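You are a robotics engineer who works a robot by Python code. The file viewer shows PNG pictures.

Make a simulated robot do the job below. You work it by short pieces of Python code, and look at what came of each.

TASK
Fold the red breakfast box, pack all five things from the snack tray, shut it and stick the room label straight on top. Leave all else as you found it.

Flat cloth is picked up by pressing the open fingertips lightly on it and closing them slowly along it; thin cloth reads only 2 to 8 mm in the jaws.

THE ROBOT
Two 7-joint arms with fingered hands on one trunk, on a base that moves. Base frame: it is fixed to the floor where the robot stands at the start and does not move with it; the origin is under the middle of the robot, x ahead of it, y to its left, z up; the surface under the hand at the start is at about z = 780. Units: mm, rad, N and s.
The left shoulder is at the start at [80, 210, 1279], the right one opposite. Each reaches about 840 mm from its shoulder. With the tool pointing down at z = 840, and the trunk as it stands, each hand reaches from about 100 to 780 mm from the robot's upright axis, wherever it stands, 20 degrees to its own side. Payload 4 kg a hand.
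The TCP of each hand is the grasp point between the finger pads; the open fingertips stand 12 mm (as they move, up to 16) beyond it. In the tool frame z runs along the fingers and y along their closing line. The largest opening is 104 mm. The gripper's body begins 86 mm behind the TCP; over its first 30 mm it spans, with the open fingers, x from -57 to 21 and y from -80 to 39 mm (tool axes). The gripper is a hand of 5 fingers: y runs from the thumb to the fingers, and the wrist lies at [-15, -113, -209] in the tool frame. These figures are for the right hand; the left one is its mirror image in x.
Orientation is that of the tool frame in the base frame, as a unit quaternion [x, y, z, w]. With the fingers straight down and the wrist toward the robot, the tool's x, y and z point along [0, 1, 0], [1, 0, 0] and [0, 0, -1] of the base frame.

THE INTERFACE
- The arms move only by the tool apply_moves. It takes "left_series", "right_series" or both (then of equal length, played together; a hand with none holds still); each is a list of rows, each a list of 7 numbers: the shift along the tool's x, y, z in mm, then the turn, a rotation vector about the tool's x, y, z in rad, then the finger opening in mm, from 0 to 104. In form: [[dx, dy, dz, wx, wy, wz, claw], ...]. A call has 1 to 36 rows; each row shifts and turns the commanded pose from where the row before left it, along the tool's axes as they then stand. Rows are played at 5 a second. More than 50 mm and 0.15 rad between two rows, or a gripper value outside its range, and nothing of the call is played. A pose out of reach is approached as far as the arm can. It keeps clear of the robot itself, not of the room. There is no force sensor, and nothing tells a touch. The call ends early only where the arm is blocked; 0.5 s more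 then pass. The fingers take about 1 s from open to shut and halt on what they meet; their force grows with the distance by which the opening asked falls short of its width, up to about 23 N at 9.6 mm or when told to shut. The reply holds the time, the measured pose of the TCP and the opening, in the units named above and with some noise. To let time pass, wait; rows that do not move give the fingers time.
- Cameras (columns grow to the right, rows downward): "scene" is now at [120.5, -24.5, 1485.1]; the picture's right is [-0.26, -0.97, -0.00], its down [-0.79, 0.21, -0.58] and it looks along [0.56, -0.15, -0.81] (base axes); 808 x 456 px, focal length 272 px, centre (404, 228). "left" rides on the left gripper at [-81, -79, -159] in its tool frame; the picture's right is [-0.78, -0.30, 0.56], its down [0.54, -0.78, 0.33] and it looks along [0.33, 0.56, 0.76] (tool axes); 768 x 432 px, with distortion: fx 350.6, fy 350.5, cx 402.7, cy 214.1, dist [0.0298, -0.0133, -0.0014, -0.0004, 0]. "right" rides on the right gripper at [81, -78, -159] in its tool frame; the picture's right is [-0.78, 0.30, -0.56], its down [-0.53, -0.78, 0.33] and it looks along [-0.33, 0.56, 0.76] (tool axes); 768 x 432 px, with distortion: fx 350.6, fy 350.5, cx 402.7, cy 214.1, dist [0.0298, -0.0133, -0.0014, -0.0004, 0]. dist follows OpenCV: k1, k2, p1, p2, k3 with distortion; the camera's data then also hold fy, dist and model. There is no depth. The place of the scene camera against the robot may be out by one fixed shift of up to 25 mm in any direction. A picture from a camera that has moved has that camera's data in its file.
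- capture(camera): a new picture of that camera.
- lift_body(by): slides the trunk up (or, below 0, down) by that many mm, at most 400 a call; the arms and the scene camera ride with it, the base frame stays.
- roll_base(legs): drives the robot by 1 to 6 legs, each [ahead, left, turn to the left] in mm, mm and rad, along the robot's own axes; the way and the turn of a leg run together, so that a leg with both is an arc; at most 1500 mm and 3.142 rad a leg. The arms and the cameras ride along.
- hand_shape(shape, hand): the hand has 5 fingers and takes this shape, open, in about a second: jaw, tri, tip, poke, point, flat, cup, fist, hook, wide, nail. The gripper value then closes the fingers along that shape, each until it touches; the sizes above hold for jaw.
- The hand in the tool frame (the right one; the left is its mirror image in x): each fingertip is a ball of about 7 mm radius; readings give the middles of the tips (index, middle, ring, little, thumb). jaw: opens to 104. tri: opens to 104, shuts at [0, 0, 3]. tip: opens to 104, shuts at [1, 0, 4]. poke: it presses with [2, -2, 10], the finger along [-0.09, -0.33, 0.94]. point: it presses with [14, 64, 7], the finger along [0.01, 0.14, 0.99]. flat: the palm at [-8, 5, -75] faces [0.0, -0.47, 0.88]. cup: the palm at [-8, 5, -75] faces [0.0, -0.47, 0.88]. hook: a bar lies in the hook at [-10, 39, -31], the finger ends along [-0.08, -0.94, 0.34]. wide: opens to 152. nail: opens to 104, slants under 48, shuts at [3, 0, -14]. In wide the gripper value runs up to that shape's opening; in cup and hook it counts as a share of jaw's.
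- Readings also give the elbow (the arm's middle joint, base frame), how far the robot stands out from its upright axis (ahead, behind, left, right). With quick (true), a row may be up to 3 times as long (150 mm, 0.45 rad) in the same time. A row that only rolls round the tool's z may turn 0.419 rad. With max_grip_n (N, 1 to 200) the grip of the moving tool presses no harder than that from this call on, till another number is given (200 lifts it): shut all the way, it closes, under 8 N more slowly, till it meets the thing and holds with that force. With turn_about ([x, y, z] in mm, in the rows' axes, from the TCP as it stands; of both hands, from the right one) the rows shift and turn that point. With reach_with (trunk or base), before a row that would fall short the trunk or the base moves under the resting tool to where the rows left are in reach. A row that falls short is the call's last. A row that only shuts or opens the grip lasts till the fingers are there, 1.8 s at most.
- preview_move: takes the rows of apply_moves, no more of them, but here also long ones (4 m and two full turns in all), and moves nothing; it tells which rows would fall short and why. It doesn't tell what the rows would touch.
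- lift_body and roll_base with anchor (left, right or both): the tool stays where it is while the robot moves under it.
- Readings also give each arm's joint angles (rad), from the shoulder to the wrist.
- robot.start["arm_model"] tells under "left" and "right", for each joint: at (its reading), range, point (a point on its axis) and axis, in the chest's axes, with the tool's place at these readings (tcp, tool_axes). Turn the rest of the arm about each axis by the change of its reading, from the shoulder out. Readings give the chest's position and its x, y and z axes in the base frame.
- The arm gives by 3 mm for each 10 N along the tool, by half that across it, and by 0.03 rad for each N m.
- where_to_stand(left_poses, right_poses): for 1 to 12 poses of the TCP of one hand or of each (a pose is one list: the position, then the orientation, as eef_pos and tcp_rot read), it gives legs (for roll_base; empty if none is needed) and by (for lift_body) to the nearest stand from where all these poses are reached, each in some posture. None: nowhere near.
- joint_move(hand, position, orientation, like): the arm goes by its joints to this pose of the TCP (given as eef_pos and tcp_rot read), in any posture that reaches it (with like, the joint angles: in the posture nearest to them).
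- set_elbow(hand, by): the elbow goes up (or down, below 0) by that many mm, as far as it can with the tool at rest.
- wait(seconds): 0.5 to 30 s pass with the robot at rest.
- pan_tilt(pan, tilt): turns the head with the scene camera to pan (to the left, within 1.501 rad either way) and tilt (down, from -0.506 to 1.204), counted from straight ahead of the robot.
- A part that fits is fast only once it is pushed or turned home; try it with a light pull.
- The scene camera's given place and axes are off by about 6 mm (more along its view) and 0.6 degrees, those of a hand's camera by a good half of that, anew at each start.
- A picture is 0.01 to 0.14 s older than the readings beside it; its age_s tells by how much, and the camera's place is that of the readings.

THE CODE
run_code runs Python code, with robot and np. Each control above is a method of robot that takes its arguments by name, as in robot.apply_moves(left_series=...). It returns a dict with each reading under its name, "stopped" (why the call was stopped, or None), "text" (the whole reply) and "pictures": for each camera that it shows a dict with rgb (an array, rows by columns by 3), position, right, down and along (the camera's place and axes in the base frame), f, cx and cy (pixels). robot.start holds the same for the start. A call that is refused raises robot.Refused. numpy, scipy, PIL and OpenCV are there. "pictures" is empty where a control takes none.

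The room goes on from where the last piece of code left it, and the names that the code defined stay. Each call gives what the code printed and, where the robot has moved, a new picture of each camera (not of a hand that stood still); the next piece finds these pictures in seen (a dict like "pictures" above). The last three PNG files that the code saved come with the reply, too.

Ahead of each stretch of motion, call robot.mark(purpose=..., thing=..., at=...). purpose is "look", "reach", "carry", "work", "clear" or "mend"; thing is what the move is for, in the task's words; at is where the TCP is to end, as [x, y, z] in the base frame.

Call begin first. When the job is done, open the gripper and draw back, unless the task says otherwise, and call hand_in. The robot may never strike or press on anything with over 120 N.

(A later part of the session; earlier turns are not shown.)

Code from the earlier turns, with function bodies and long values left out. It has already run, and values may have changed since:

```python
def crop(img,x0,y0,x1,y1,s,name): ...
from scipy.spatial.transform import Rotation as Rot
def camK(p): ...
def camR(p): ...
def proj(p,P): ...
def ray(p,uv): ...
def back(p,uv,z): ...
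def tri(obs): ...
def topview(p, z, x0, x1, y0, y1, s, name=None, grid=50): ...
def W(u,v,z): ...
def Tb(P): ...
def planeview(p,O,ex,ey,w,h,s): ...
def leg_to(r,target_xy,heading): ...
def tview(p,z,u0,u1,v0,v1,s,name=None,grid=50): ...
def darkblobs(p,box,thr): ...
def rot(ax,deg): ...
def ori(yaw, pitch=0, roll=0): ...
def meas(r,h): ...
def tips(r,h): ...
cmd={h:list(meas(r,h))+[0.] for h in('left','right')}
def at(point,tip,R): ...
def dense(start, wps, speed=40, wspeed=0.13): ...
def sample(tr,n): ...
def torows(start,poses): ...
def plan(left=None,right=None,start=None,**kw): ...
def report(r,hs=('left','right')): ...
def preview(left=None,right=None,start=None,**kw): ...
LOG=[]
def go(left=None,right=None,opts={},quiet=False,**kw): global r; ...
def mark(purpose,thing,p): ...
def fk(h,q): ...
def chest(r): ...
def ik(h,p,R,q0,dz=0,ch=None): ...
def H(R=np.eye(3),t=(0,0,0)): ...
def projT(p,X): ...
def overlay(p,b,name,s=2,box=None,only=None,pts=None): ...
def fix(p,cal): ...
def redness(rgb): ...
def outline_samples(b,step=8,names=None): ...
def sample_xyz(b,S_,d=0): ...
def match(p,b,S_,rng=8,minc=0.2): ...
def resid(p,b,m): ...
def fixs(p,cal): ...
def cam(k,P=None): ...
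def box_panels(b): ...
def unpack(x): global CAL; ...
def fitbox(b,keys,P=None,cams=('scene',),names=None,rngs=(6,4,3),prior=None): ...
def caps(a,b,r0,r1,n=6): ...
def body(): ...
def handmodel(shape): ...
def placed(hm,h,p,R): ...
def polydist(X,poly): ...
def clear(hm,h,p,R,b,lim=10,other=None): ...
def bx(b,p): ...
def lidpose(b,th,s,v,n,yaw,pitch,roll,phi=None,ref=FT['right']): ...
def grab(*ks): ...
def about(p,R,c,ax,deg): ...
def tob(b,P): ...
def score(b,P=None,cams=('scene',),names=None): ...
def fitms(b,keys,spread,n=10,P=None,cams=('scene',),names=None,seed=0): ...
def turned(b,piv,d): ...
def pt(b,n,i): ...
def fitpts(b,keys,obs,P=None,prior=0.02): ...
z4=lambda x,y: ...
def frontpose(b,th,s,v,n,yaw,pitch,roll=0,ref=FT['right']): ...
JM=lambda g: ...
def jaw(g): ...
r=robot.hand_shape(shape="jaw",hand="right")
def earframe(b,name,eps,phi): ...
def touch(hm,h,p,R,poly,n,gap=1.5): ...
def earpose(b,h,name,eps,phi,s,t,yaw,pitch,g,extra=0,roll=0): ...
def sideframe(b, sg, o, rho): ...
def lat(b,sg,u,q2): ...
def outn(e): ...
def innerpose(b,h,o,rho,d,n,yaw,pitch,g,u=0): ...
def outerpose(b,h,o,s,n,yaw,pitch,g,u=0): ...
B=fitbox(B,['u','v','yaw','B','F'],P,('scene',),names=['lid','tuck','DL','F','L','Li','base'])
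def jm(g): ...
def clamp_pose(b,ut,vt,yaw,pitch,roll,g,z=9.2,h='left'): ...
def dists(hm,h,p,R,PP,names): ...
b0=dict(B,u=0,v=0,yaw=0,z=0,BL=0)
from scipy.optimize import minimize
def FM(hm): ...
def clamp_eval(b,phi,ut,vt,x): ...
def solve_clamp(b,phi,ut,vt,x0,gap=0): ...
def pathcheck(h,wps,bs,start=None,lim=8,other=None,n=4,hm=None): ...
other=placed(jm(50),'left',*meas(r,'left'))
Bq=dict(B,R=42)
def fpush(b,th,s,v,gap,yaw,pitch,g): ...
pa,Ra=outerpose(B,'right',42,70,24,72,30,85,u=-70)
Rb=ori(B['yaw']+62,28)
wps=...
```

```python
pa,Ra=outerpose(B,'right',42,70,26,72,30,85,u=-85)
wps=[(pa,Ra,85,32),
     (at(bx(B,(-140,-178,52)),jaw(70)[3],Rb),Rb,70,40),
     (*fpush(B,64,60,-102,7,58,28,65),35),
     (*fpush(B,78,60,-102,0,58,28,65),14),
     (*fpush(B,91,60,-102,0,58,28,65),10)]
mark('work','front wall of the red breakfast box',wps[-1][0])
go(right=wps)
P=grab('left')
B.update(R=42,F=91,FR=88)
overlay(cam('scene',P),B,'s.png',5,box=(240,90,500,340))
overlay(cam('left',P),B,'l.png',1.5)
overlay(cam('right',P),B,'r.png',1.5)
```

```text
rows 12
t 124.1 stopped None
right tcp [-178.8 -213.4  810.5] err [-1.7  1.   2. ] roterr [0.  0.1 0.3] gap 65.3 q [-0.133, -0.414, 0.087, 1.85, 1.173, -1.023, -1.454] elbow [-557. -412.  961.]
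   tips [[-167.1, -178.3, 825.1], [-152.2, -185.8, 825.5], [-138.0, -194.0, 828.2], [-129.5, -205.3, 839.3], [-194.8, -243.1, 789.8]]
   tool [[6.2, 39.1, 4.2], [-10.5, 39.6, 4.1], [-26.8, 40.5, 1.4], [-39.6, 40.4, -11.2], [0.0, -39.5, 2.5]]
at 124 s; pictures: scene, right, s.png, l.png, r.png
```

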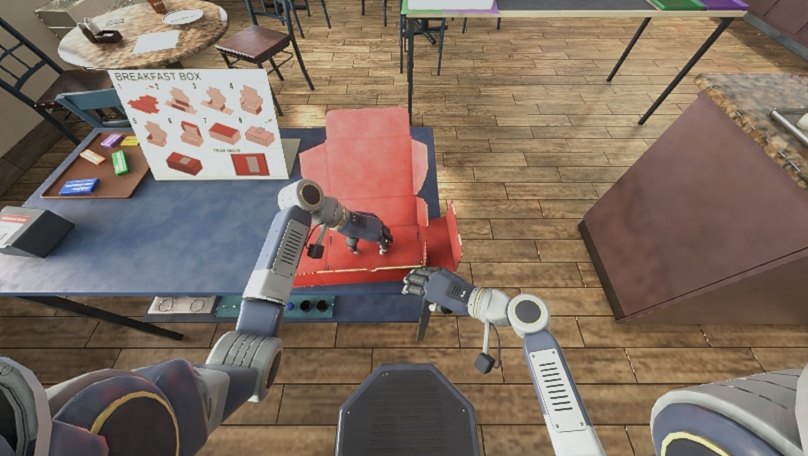

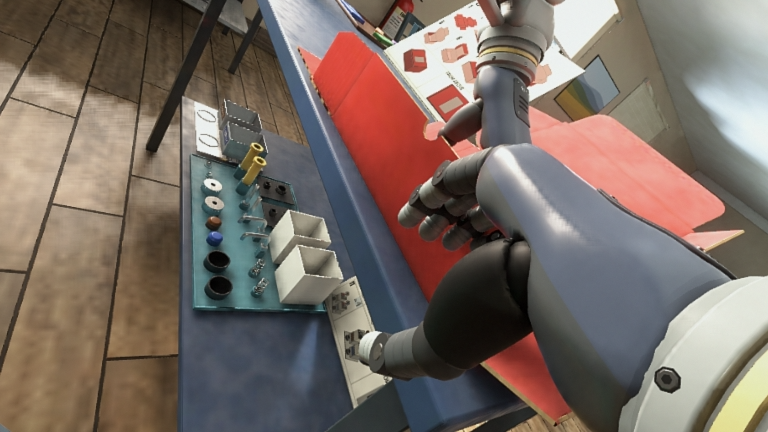

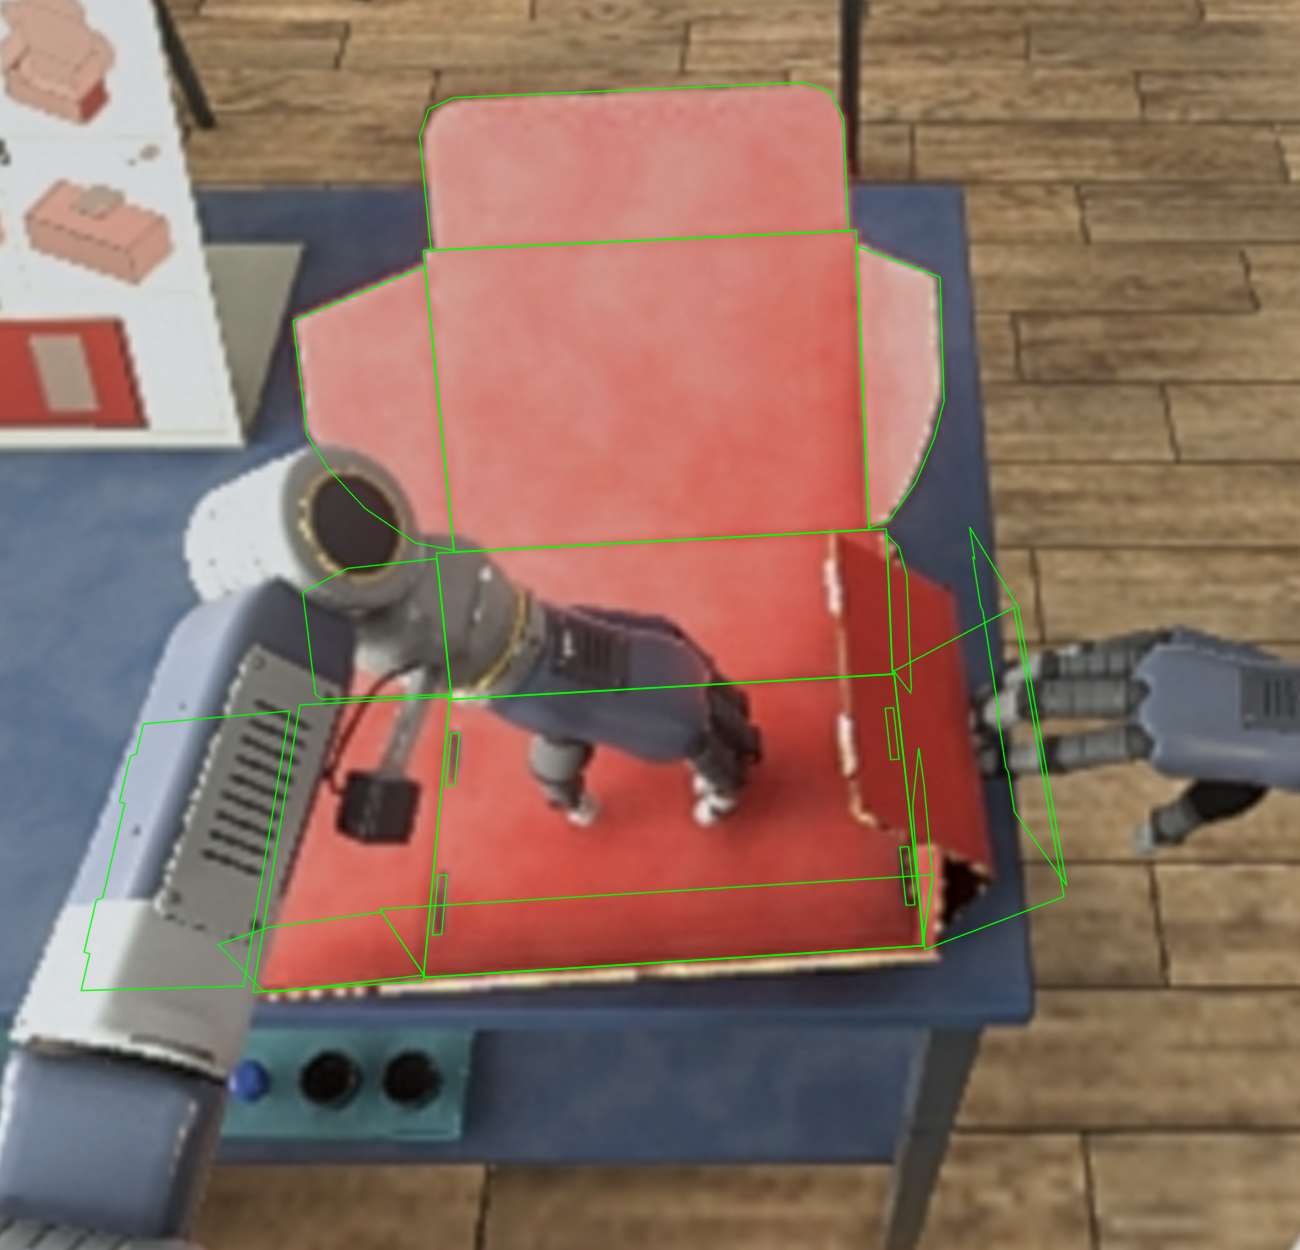

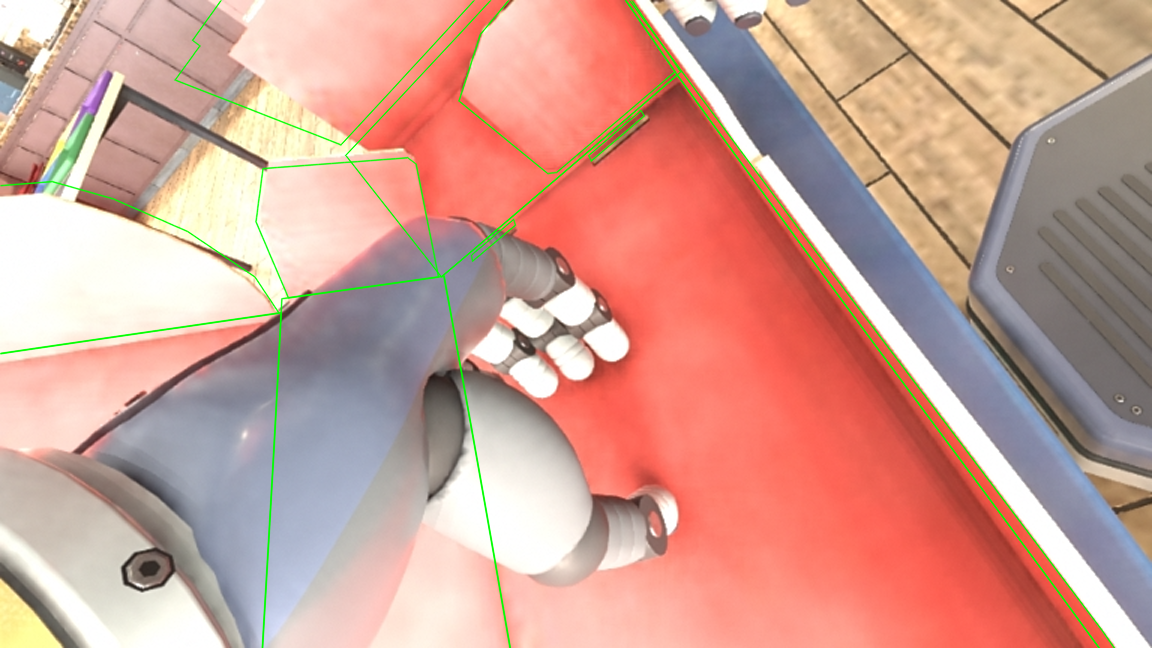

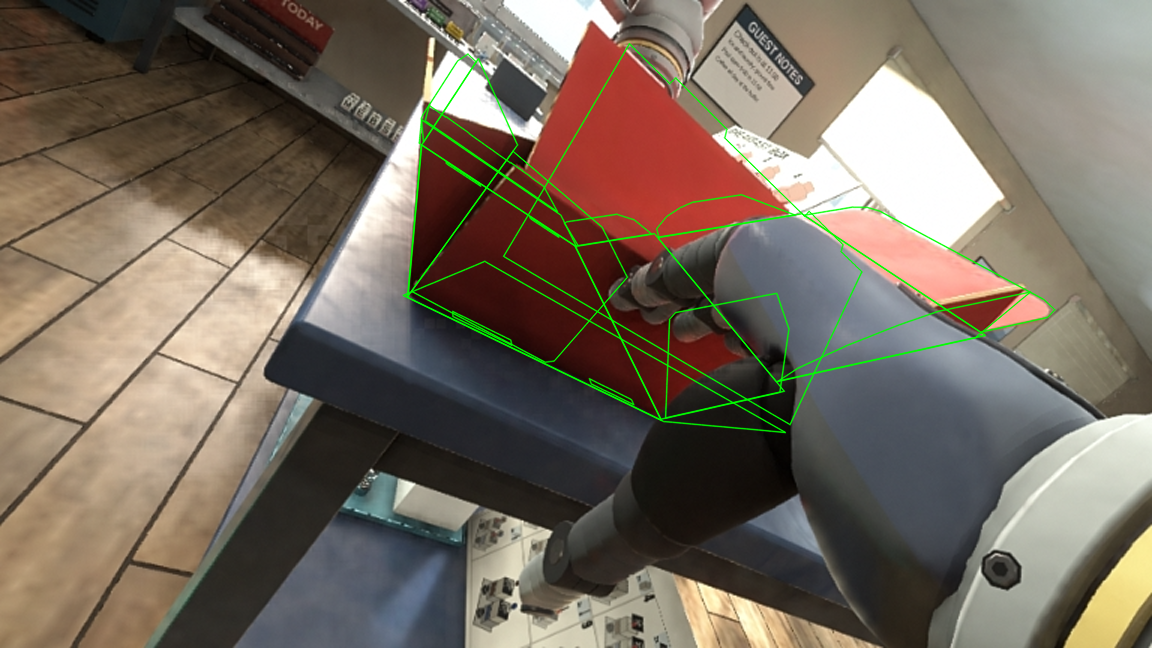

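```python
P=grab('scene','left','right')
b2=fitms(dict(B,R=30),['R','Ri','F'],[8,8,3],12,P,('scene','left'),None) if False else fitbox(dict(B,R=30,F=89),['R','Ri','F','FR','BR'],P,('scene','left'))
overlay(cam('scene',P),b2,'s.png',5,box=(240,90,500,340))
overlay(cam('left',P),b2,'l.png',1.5)
```

```text
{'R': 27.9, 'Ri': 65.5, 'F': 90.8, 'FR': 88.9, 'BR': 76.0} [(268, np.float64(0.62)), (103, np.float64(4.37))]
at 124 s; pictures: s.png, l.png
```

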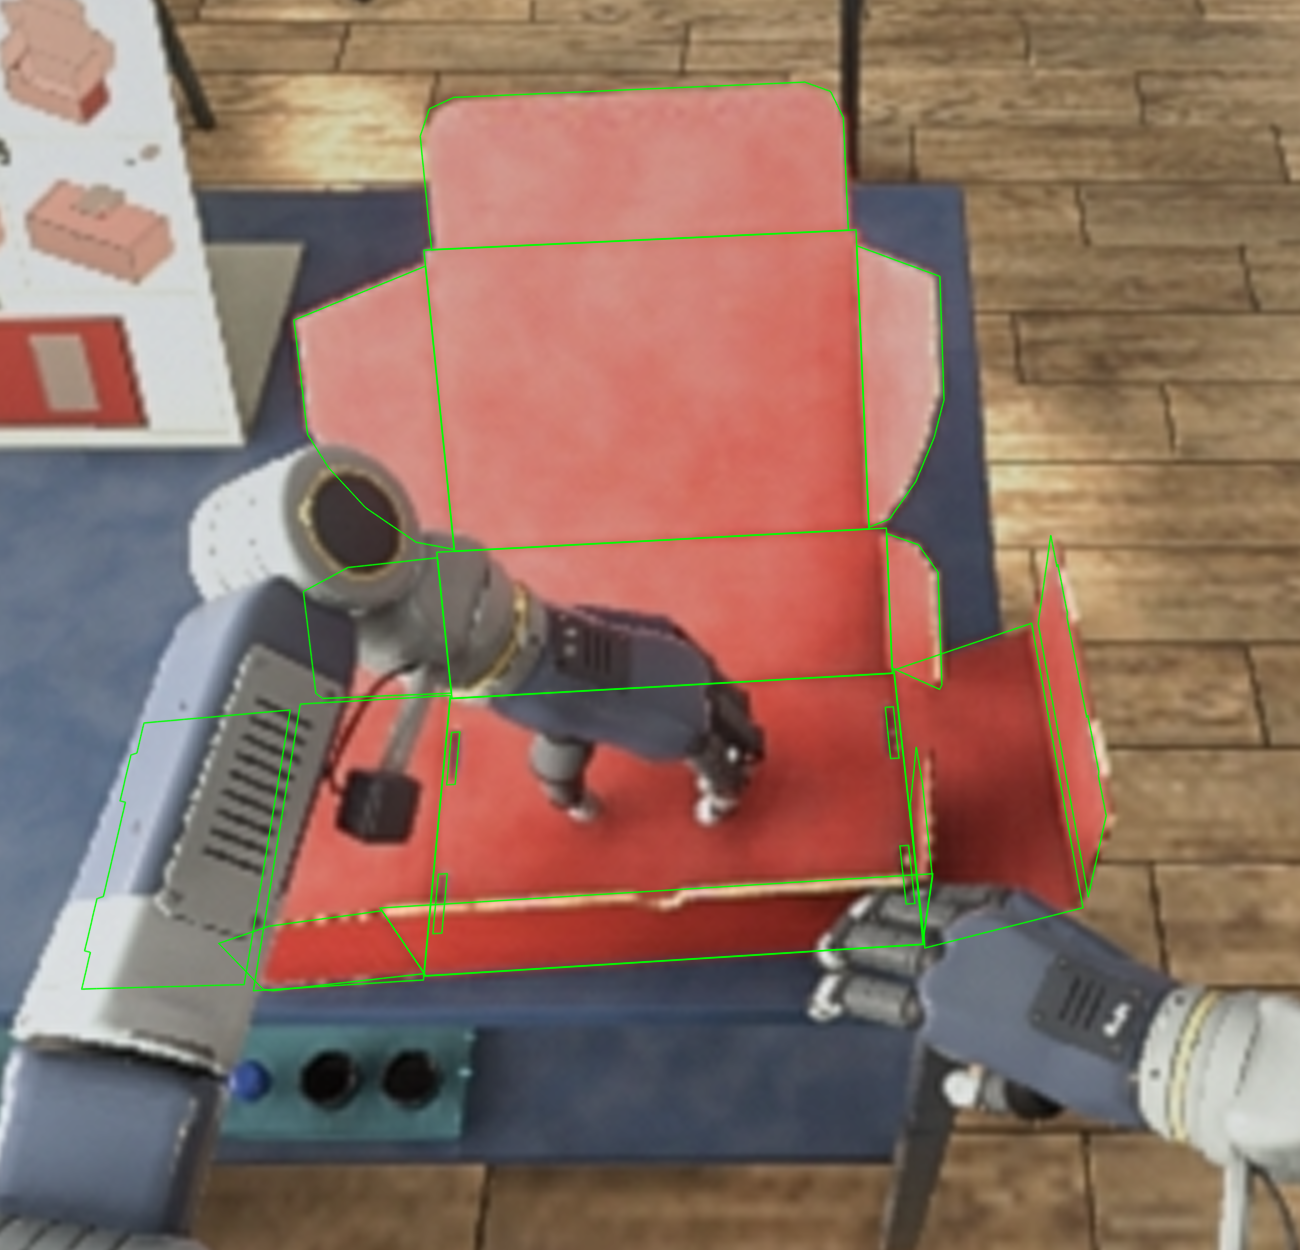

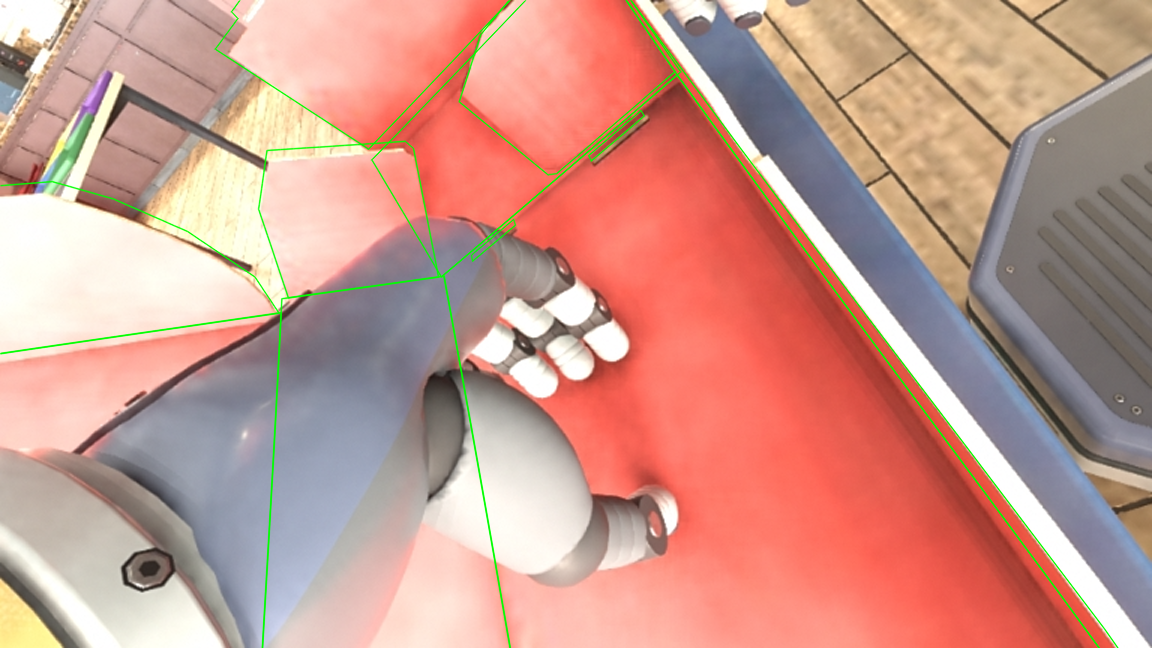

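```python
B.update(R=28,Ri=64,F=80,FR=84,BR=78)
def vpose(b,h,o,rho,s,d,u=-38,roll=0,sq=0,yaw=None):
    sg=-1 if h=='right' else 1;_,h2,e,ei=sideframe(b,sg,o,rho)
    T=e*s+outn(e)*9;F_=h2+ei*d+outn(ei)*8.5;w=F_-T;D=np.linalg.norm(w)
    g=(D-15)*104/104.;pitch=np.degrees(np.arctan2(w[1],-w[0]))+np.degrees(np.arctan2(1.5,D))
    R=rot('z',b['yaw'])@rot('y',-roll)@ori(-sg*90 if yaw is None else yaw,pitch)
    return at(lat(b,sg,u,T),jaw(g)[4],R),R,max(g-sq,0),pitch
def ipose(b,h,o,rho,d,n,pitch,g,u=-27,roll=0):
    sg=-1 if h=='right' else 1;_,h2,_,e=sideframe(b,sg,o,rho);R=rot('z',b['yaw'])@rot('y',-roll)@ori(-sg*90,pitch)
    return at(lat(b,sg,u,h2+e*d+outn(e)*n),jaw(g)[1]*[-sg,1,1],R),R,g
for o,rho,phi in((62,80,66),(75,86,66),(82,90,66),(85,98,80),(86,115,88),(88,135,88),(89,155,88),(90,172,88),(90,180,88)):
    p,R,g,pt=vpose(B,'right',o,rho,48,42,u=-42)
    bb=dict(B,R=o,Ri=rho,B=phi,BR=88,FR=88)
    q,e,_=ik('right',p,R,np.array([-0.096,0.356,0.658,1.124,0.993,-1.843,-1.831]))
    print(o,rho,'g %.0f pitch %.0f'%(g,pt),tob(B,p).round(),clear(jm(g),'right',p,R,bb,12),round(e,1),q.round(2))
for o,rho,d,n,pt,g in((28,64,50,20,50,70),(45,72,46,8.5,52,62)):
    p,R,g=ipose(B,'right',o,rho,d,n,pt,g,u=-31);bb=dict(B,R=o,Ri=rho,B=66)
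    q,e,_=ik('right',p,R,np.array([-0.096,0.356,0.658,1.124,0.993,-1.843,-1.831]))
    print(o,rho,tob(B,p).round(),clear(jm(g),'right',p,R,bb,12),round(e,1),q.round(2))
```

```text
62 80 g 61 pitch 76 [ -42. -148.   76.] ['thumb/R 1', 'middle/Ri 0'] 0.1 [ 0.32  0.51 -0.27  0.44  1.93 -1.99 -2.1 ]
75 86 g 59 pitch 59 [ -42. -129.   77.] ['thumb/R 1', 'middle/Ri 0'] 0.0 [-0.13  0.41  0.59  0.88  1.31 -1.99 -1.89]
82 90 g 57 pitch 50 [ -42. -119.   76.] ['thumb/FR 6', 'thumb/R 0', 'middle/Ri 0'] 0.0 [-0.25  0.38  0.65  1.05  1.21 -1.93 -1.81]
85 98 g 54 pitch 43 [ -42. -114.   73.] ['thumb/FR 4', 'thumb/R 0', 'middle/Ri 0'] 0.0 [-0.28  0.36  0.61  1.16  1.14 -1.88 -1.74]
86 115 g 47 pitch 32 [ -42. -112.   66.] ['thumb/FR 3', 'thumb/R 1', 'middle/Ri 1'] 0.0 [-0.31  0.34  0.55  1.28  1.02 -1.83 -1.66]
88 135 g 36 pitch 19 [ -42. -112.   59.] ['thumb/FR 1', 'thumb/R 0', 'middle/Ri 0'] 0.0 [-0.36  0.34  0.48  1.4   0.84 -1.79 -1.55]
89 155 g 24 pitch 6 [ -42. -115.   53.] ['thumb/FR 0', 'thumb/R 0', 'middle/Ri 0'] 0.0 [-0.41  0.36  0.4   1.47  0.63 -1.78 -1.45]
90 172 g 14 pitch -6 [ -42. -119.   49.] ['thumb/FR -0', 'thumb/R 1', 'middle/Ri 1'] 0.0 [-0.45  0.39  0.31  1.49  0.43 -1.79 -1.36]
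90 180 g 8 pitch -13 [ -42. -121.   48.] ['thumb/FR -0', 'thumb/R 0', 'middle/Ri 0'] 0.0 [-0.47  0.41  0.27  1.49  0.32 -1.8  -1.32]
28 64 [ -42. -249.   65.] ['middle/Ri 12'] 0.0 [ 0.61  0.53 -0.3   0.76  1.53 -1.99 -1.92]
45 72 [ -42. -198.   81.] ['middle/Ri 0'] 0.0 [ 0.34  0.43  0.04  0.92  1.43 -1.99 -1.82]
at 124 s; pictures: none, as the robot has not moved
```

```python
CL={43:[-24,20,-39,101],55:[-28,23,-35,86],67:[-35,26,-33,72],79:[-41,29,-30,62],88:[-45,31,-28,57]}
def cl_w(b,phi,press=0,x=None):
    x=x or CL[phi];p,R=clamp_pose(b,42,190,*x,z=9.2-press);return p,R,x[3]
for phi in CL:
    x=list(CL[phi])
    if phi>43:
        gs=np.arange(x[3]-12,x[3]+12.);ds=[clamp_eval(B,phi,42,190,x[:3]+[g]) for g in gs]
        ok=[g for g,e in zip(gs,ds) if e[0]>-0.3 and e[1]>0];CL[phi][3]=float(min(ok))
    e=clamp_eval(B,phi,42,190,CL[phi]);print(phi,CL[phi],'d %.1f sd %.1f cl %.1f'%e[:3],e[3].round(),e[5].round())
p0,R0c,g0=cl_w(B,43)
Rb=rot('z',B['yaw'])
pl,Rl=meas(r,'left')
for off in ([-10,25,45],[-5,35,35],[0,45,25]):
    print(off)
    wl=[(pl+[0,4,22],cmd['left'][1],58),
        (p0+Rb@np.array([-25,-10,70]),ori(B['yaw']-45,14,-24),90),
        (p0+Rb@np.array(off),R0c,g0),
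        (p0+Rb@np.array(off)*0.4,R0c,g0),
        (p0,R0c,g0)]
    pathcheck('left',wl,[B]*5,start=[pl,Rl,50],lim=12)
```

```text
43 [-24, 20, -39, 101] d 1.1 sd 10.3 cl 15.3 [150. 169.  50.] [150. 164.  43.]
55 [-28, 23, -35, 91.0] d 0.2 sd 12.0 cl 14.1 [138. 170.  60.] [137. 160.  46.]
67 [-35, 26, -33, 78.0] d -0.2 sd 13.2 cl 14.1 [124. 168.  67.] [120. 155.  46.]
79 [-41, 29, -30, 62.0] d -0.2 sd 13.9 cl 16.1 [110. 169.  73.] [102. 155.  44.]
88 [-45, 31, -28, 57.0] d 0.0 sd 11.3 cl 15.3 [ 94. 154.  44.] [ 94. 154.  44.]
[-10, 25, 45]
    0 0.25 ['middle/base 7', 'middle/TABLE 9']
0 [-43. -85. 817.] 58 [] ik 0.0 [ 0.39  0.45 -0.55  1.37  0.86 -1.59 -1.29]
1 [ 16.  71. 878.] 90 [] ik 0.0 [ 0.65  0.56 -0.22  1.18  1.07 -1.6  -0.88]
2 [ 29. 107. 853.] 101 [] ik 0.0 [ 0.7   0.44 -0.08  1.12  1.16 -1.39 -0.73]
    3 0.75 ['middle/BL 10']
3 [ 36.  92. 826.] 101 ['index/BL 6'] ik 0.0 [ 0.67  0.42 -0.09  1.05  1.18 -1.32 -0.79]
    4 0.25 ['index/BL 3']
    4 0.5 ['index/BL 1', 'thumb/L 10']
    4 0.75 ['index/BL 1', 'thumb/L 5', 'thumb/TABLE 8']
4 [ 41.  83. 808.] 101 ['index/BL 2', 'thumb/L 1', 'thumb/TABLE 3'] ik 0.0 [ 0.64  0.42 -0.09  0.99  1.2  -1.27 -0.84]
[-5, 35, 35]
    0 0.25 ['middle/base 7', 'middle/TABLE 9']
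0 [-43. -85. 817.] 58 [] ik 0.0 [ 0.39  0.45 -0.55  1.37  0.86 -1.59 -1.29]
1 [ 16.  71. 878.] 90 [] ik 0.0 [ 0.65  0.56 -0.22  1.18  1.07 -1.6  -0.88]
2 [ 33. 117. 843.] 101 [] ik 0.0 [ 0.71  0.47 -0.08  1.05  1.17 -1.38 -0.78]
    3 0.75 ['index/BL 10']
3 [ 38.  97. 822.] 101 ['index/BL 4'] ik 0.0 [ 0.67  0.44 -0.08  1.02  1.18 -1.32 -0.81]
    4 0.25 ['index/BL 2', 'thumb/L 11']
    4 0.5 ['index/BL 1', 'thumb/L 8', 'thumb/TABLE 10']
    4 0.75 ['index/BL 2', 'thumb/L 4', 'thumb/TABLE 6']
4 [ 41.  83. 808.] 101 ['index/BL 2', 'thumb/L 1', 'thumb/TABLE 3'] ik 0.0 [ 0.64  0.42 -0.09  0.99  1.19 -1.27 -0.84]
[0, 45, 25]
    0 0.25 ['middle/base 7', 'middle/TABLE 9']
0 [-43. -85. 817.] 58 [] ik 0.0 [ 0.39  0.45 -0.55  1.37  0.86 -1.59 -1.29]
1 [ 16.  71. 878.] 90 [] ik 0.0 [ 0.65  0.56 -0.22  1.18  1.07 -1.6  -0.88]
2 [ 38. 128. 833.] 101 [] ik 0.0 [ 0.72  0.51 -0.07  0.96  1.18 -1.38 -0.83]
    3 0.75 ['index/BL 10']
3 [ 40. 101. 818.] 101 ['index/BL 5', 'thumb/L 11', 'thumb/Li 11'] ik 0.0 [ 0.67  0.45 -0.08  0.98  1.19 -1.31 -0.83]
    4 0.25 ['index/BL 3', 'thumb/L 8', 'thumb/Li 11', 'thumb/TABLE 10']
    4 0.5 ['index/BL 2', 'thumb/L 6', 'thumb/Li 12', 'thumb/TABLE 8']
    4 0.75 ['index/BL 2', 'thumb/L 3', 'thumb/TABLE 6']
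4 [ 41.  83. 808.] 101 ['index/BL 2', 'thumb/L 1', 'thumb/TABLE 3'] ik 0.0 [ 0.64  0.42 -0.09  0.99  1.19 -1.27 -0.84]
at 124 s; pictures: none, as the robot has not moved
```

```python
def ipose(b,h,o,rho,d,n,pitch,g,u=-27,yaw=90):
    sg=-1 if h=='right' else 1;_,h2,_,e=sideframe(b,sg,o,rho);R=ori(b['yaw']-sg*yaw,pitch)
    return at(lat(b,sg,u,h2+e*d+outn(e)*n),jaw(g)[1]*[-sg,1,1],R),R,g
def vpose(b,h,o,rho,s,d,u=-38,yaw=90,sq=0):
    sg=-1 if h=='right' else 1;_,h2,e,ei=sideframe(b,sg,o,rho)
    T=e*s+outn(e)*9;F_=h2+ei*d+outn(ei)*8.5;w=F_-T;w[0]/=np.sin(np.radians(yaw));D=np.linalg.norm(w)
    g=D-15;pitch=np.degrees(np.arctan2(w[1],-w[0]))+np.degrees(np.arctan2(1.5,D))
    R=ori(b['yaw']-sg*yaw,pitch)
    return at(lat(b,sg,u,T),jaw(g)[4],R),R,max(g-sq,0)
pr,Rr=cmd['right'][:2]
pre=ipose(B,'right',28,64,55,24,45,84,u=-30,yaw=76)
wr=[(pr+Rb@np.array([-26,-22,4]),ori(B['yaw']+60,29),66),
    (bx(B,(-140,-235,48)),ori(B['yaw']+68,36),74),
    (pre[0]+Rb@np.array([-40,-8,-2]),ori(B['yaw']+74,43),82),
    pre]
pathcheck('right',wr,[B]*4,lim=14)
sch=[(ipose(B,'right',28,64,55,9,46,84,u=-30,yaw=76),28,64,66),
     (ipose(B,'right',43,75,58,8.5,53,78,u=-30,yaw=76),43,75,66),
     (vpose(B,'right',58,85,62,60,-46,76),58,85,66),
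     (vpose(B,'right',72,87,58,56,-46,78),72,87,66),
     (vpose(B,'right',82,88,54,52,-46,80),82,88,66)]
pathcheck('right',[s[0] for s in sch],[dict(B,R=s[1],Ri=s[2],B=s[3]) for s in sch],start=list(pre),lim=10,n=1)
```

```text
0 0.25 ['little/F -7', 'little/FR 2']
    0 0.5 ['little/F -0', 'little/FR 2']
    0 0.75 ['little/F 6', 'little/FR 6']
0 [-202. -238.  813.] 66 ['little/F 13', 'little/FR 13'] ik 0.0 [-0.12 -0.48  0.18  1.87  1.27 -1.13 -1.56]
    1 0.75 ['little/Ri 10']
1 [-170. -347.  829.] 74 [] ik 0.0 [ 0.09 -0.1   0.53  1.59  1.29 -1.84 -1.73]
    2 0.25 ['ring/Ri 13']
2 [-118. -373.  847.] 82 [] ik 0.0 [ 0.54  0.19  0.12  1.28  1.31 -1.99 -1.75]
3 [ -79. -363.  849.] 84 ['index/Ri 12'] ik 0.0 [ 0.48  0.31  0.1   1.12  1.34 -1.93 -1.77]
0 [ -79. -347.  848.] 84 ['index/Ri -3'] ik 0.0 [ 0.35  0.29  0.24  1.14  1.31 -1.93 -1.78]
1 [ -81. -300.  864.] 78 ['index/Ri -3'] ik 0.0 [ 0.25  0.22  0.22  1.18  1.47 -1.84 -1.75]
2 [ -77. -253.  866.] 67 ['thumb/R 0', 'index/Ri 0'] ik 0.0 [ 0.14  0.19  0.2   1.11  1.63 -1.74 -1.83]
3 [ -78. -233.  866.] 65 ['thumb/R 1', 'index/Ri 0'] ik 0.0 [ 0.1   0.18  0.14  1.28  1.47 -1.65 -1.69]
4 [ -79. -220.  862.] 63 ['thumb/FR 4', 'thumb/R 0', 'index/Ri 1'] ik 0.0 [ 0.07  0.19  0.11  1.34  1.37 -1.62 -1.62]
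at 124 s; pictures: none, as the robot has not moved
```

```python
UT,VT=44,190
def cl_w(b,phi,press=0,x=None):
    x=x or CL[phi];p,R=clamp_pose(b,UT,VT,*x,z=9.2-press);return p,R,x[3]
CL[43]=[-24,20,-39,103]
p0,R0c,g0=cl_w(B,43);off=Rb@np.array([0,42,27])
wl=[(cmd['left'][0],cmd['left'][1],50,40,1.6),
    (pl+[0,6,24],cmd['left'][1],56,30),
    (p0+Rb@np.array([-25,5,68]),ori(B['yaw']-42,14,-26),92,45),
    (p0+off,R0c,g0,35),
    (p0+off*0.35,R0c,g0,22),
    (cl_w(B,43,4)[0],R0c,g0,12)]
mark('reach','back wall and right side wall of the red breakfast box',wl[-1][0])
go(left=wl,right=[(*w,30) for w in wr])
P=grab('scene','left','right')
overlay(cam('scene',P),B,'s.png',4,box=(200,90,540,340))
overlay(cam('left',P),B,'l.png',1.5)
overlay(cam('right',P),B,'r.png',1.5)
```

```text
rows 18
t 129.2 stopped None
left tcp [ 44.5  84.9 808. ] err [0.8 2.1 4.2] roterr [ 0.1  0.5 -0.1] gap 102.4 q [0.609, 0.428, -0.04, 0.995, 1.168, -1.288, -0.831] elbow [-335.   88.  948.]
   tips [[98.9, 71.2, 824.9], [103.7, 82.4, 813.1], [107.6, 98.5, 804.8], [104.6, 120.3, 807.4], [-12.9, 90.8, 792.0]]
   tool [[-6.2, 58.3, 2.7], [10.7, 58.4, 4.3], [28.7, 57.9, 0.0], [42.2, 53.0, -16.9], [-0.8, -59.8, 1.6]]
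right tcp [ -77.8 -363.3  849.6] err [ 0.7 -0.4  0.8] roterr [ 0.1  0.2 -0.1] gap 84.9 q [0.4, 0.309, 0.23, 1.141, 1.295, -1.969, -1.77] elbow [-352. -417.  937.]
   tips [[-76.6, -325.0, 882.1], [-59.4, -328.5, 880.9], [-44.0, -333.6, 883.1], [-31.0, -346.9, 895.4], [-84.0, -396.2, 812.5]]
   tool [[5.9, 49.7, 3.8], [-11.6, 48.7, 4.4], [-27.7, 48.8, 1.3], [-42.9, 49.9, -15.0], [0.0, -49.9, 2.5]]
at 129 s; pictures: scene, right, left, s.png, l.png, r.png
```

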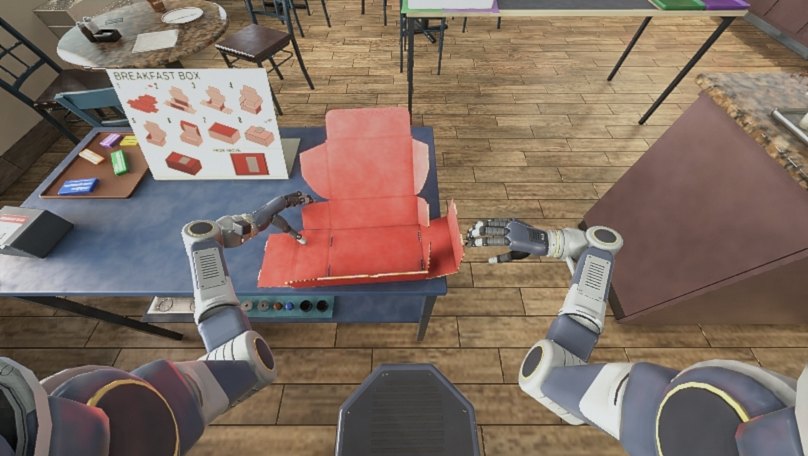

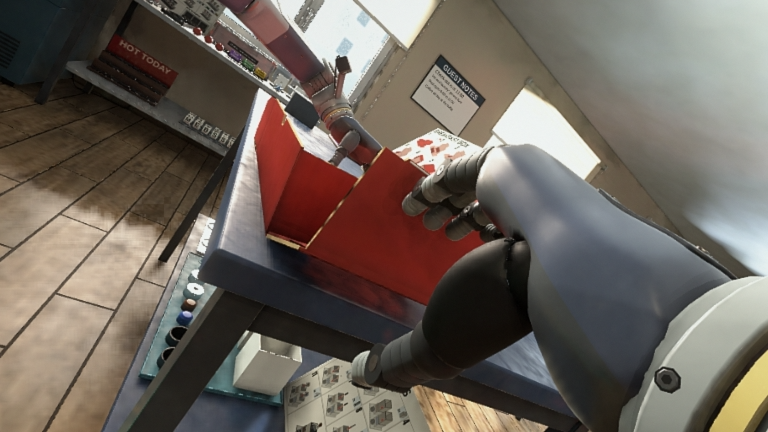

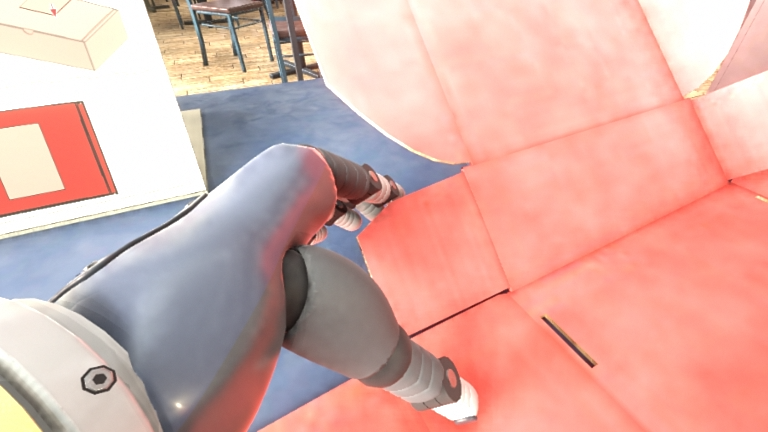

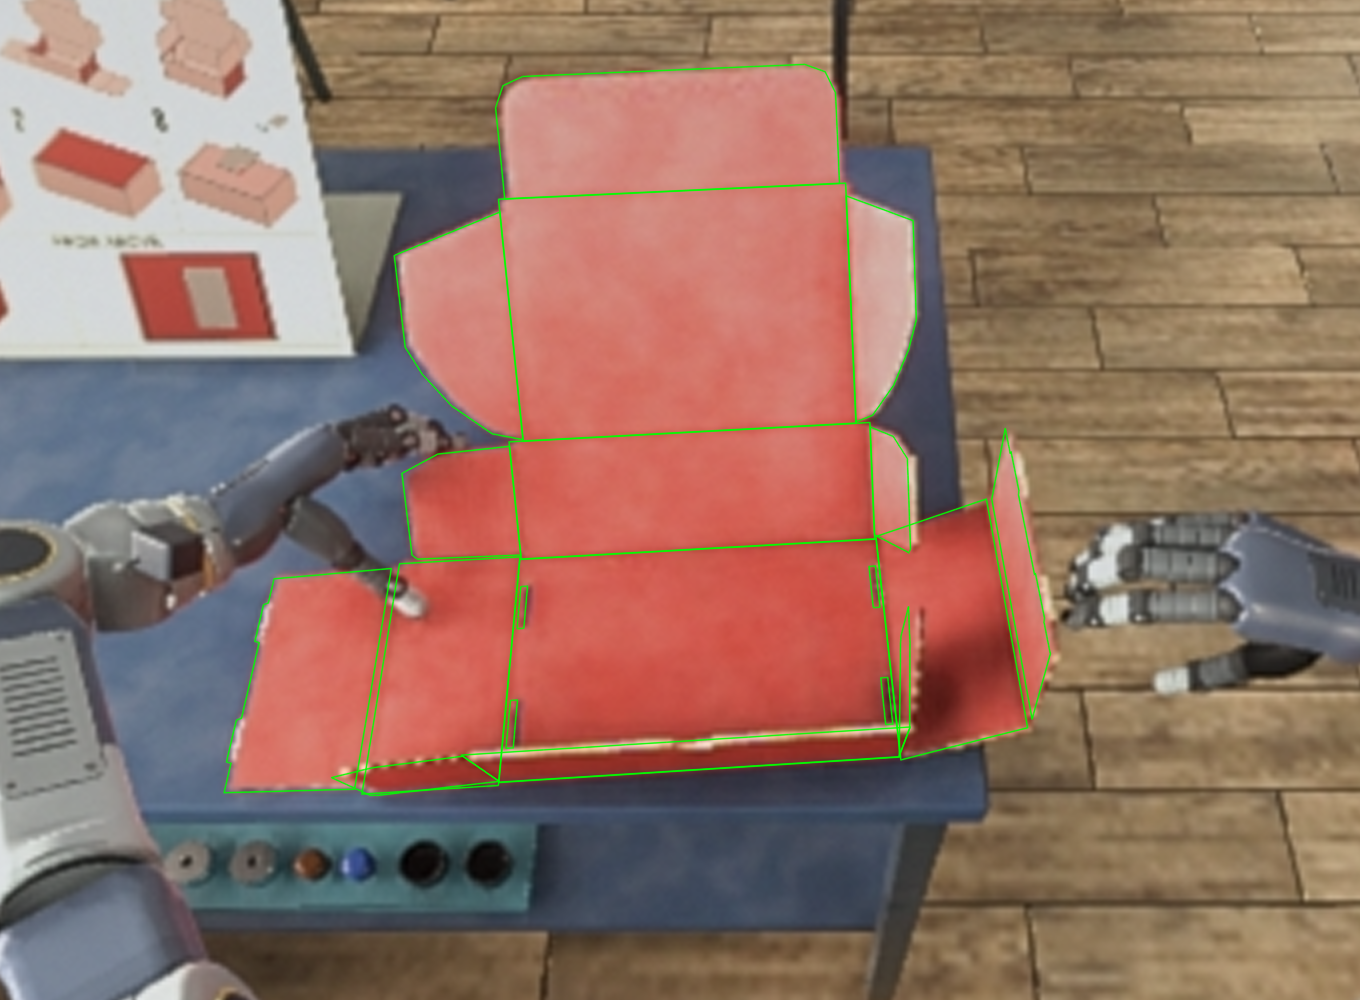

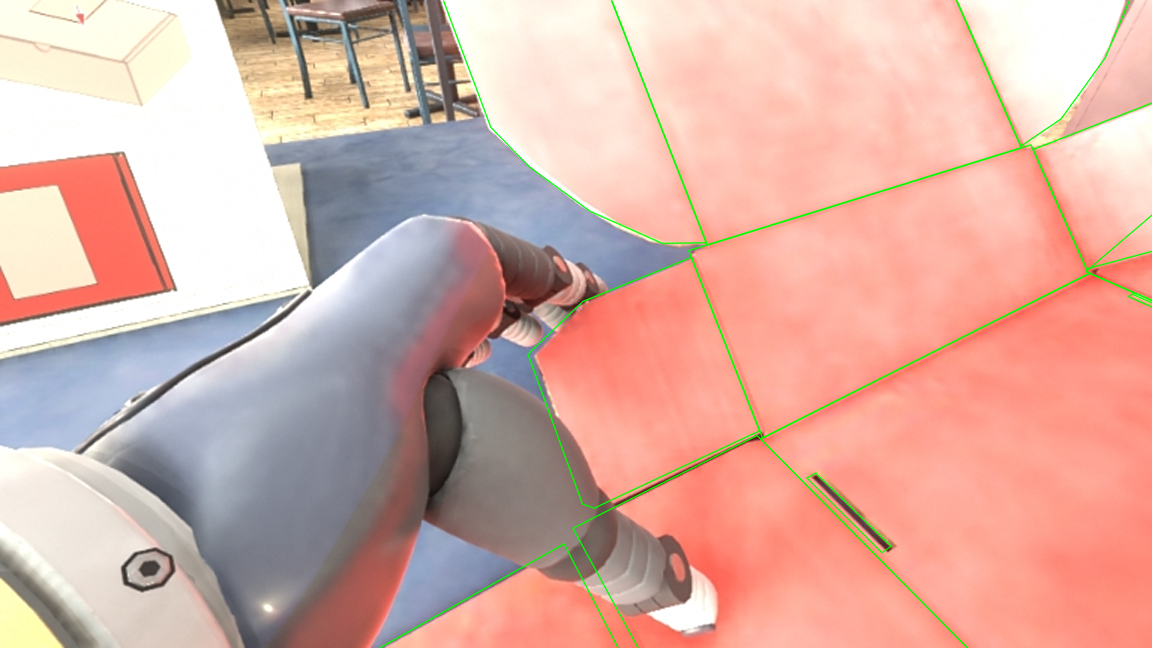

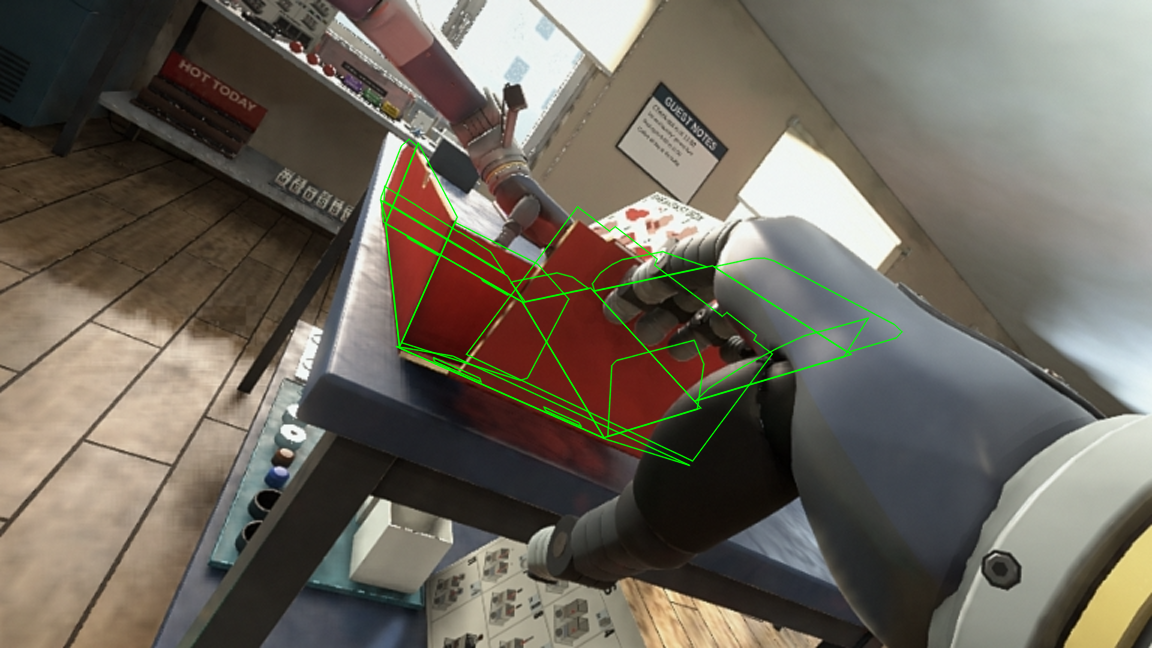

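```python
def go(left=None,right=None,opts={},quiet=False,**kw):
    global r
    poses,rows,n=plan(left,right,**kw)
    for h in rows:  # the opening moves in steps of 3 mm or more
        last=cmd[h][2];end=rows[h][-1][6];out=[]
        for i,row in enumerate(rows[h]):
            g=row[6];rest=[x[6] for x in rows[h][i:]]
            if abs(g-last)>=3.05: last=end if max(abs(x-end) for x in rest)<3.05 else g
            row[6]=round(float(last),2);poses[h][i]=(poses[h][i][0],poses[h][i][1],row[6])
    k=int(np.ceil(n/36));edges=np.linspace(0,n,k+1).round().astype(int)
    for a,b in zip(edges[:-1],edges[1:]):
        r=robot.apply_moves(**{h+'_series':v[a:b] for h,v in rows.items()},**opts)
        for h in rows: cmd[h]=list(poses[h][b-1])
        if r['stopped']:
            print('STOPPED',r['text']);break
    LOG.append(r)
    if not quiet: print('rows',n);report(r,list(rows))
    return r
def look(b=None,box=(200,90,540,340),s=4,ks=('scene','left','right')):
    global P
    P=grab('scene','left','right')
    for k in ks:
        if k=='scene': overlay(cam('scene',P),b,'s.png',s,box=box)
        else: overlay(cam(k,P),b,k[0]+'.png',1.5)
wl=[(*cl_w(B,55,4),30,3),(*cl_w(B,67,4),30,3),(*cl_w(B,67,4),30,7)]
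wr2=[(*sch[0][0],30,2),(*sch[1][0],30,3),(*sch[2][0],30,3),(*sch[3][0],30,2.5),(*sch[4][0],30,2.5)]
mark('work','right side wall and back wall of the red breakfast box',wr2[-1][0])
go(left=wl,right=wr2)
B.update(R=82,Ri=88,B=67,BR=86,FR=86)
look(B)
```

```text
rows 13
t 132.3 stopped None
left tcp [ 28.8  79.2 808.6] err [0.1 1.3 3.1] roterr [-0.1  0.1  0.4] gap 75.8 q [0.628, 0.414, -0.038, 0.993, 1.22, -1.363, -1.035] elbow [-338.   88.  945.]
   tips [[64.4, 61.0, 824.2], [75.6, 73.3, 816.2], [80.6, 87.1, 810.3], [86.8, 107.0, 812.3], [-4.0, 83.4, 794.1]]
   tool [[-6.2, 42.3, 4.4], [11.8, 46.2, 3.8], [27.1, 44.9, -0.1], [42.9, 46.1, -13.7], [-3.2, -35.7, 4.2]]
right tcp [ -77.3 -221.1  866.4] err [ 1.6 -1.1  4.3] roterr [-0.5  0.1 -0.2] gap 67.0 q [0.08, 0.18, 0.093, 1.379, 1.363, -1.621, -1.595] elbow [-386. -397.  930.]
   tips [[-79.7, -191.3, 887.6], [-62.7, -191.5, 889.1], [-46.6, -194.9, 891.5], [-33.4, -204.6, 903.1], [-81.4, -252.5, 835.0]]
   tool [[5.8, 36.0, 4.0], [-11.1, 38.3, 4.0], [-27.5, 38.8, 1.2], [-41.7, 40.6, -12.8], [0.4, -44.5, 2.1]]
at 133 s; pictures: scene, right, left, s.png, l.png, r.png
```

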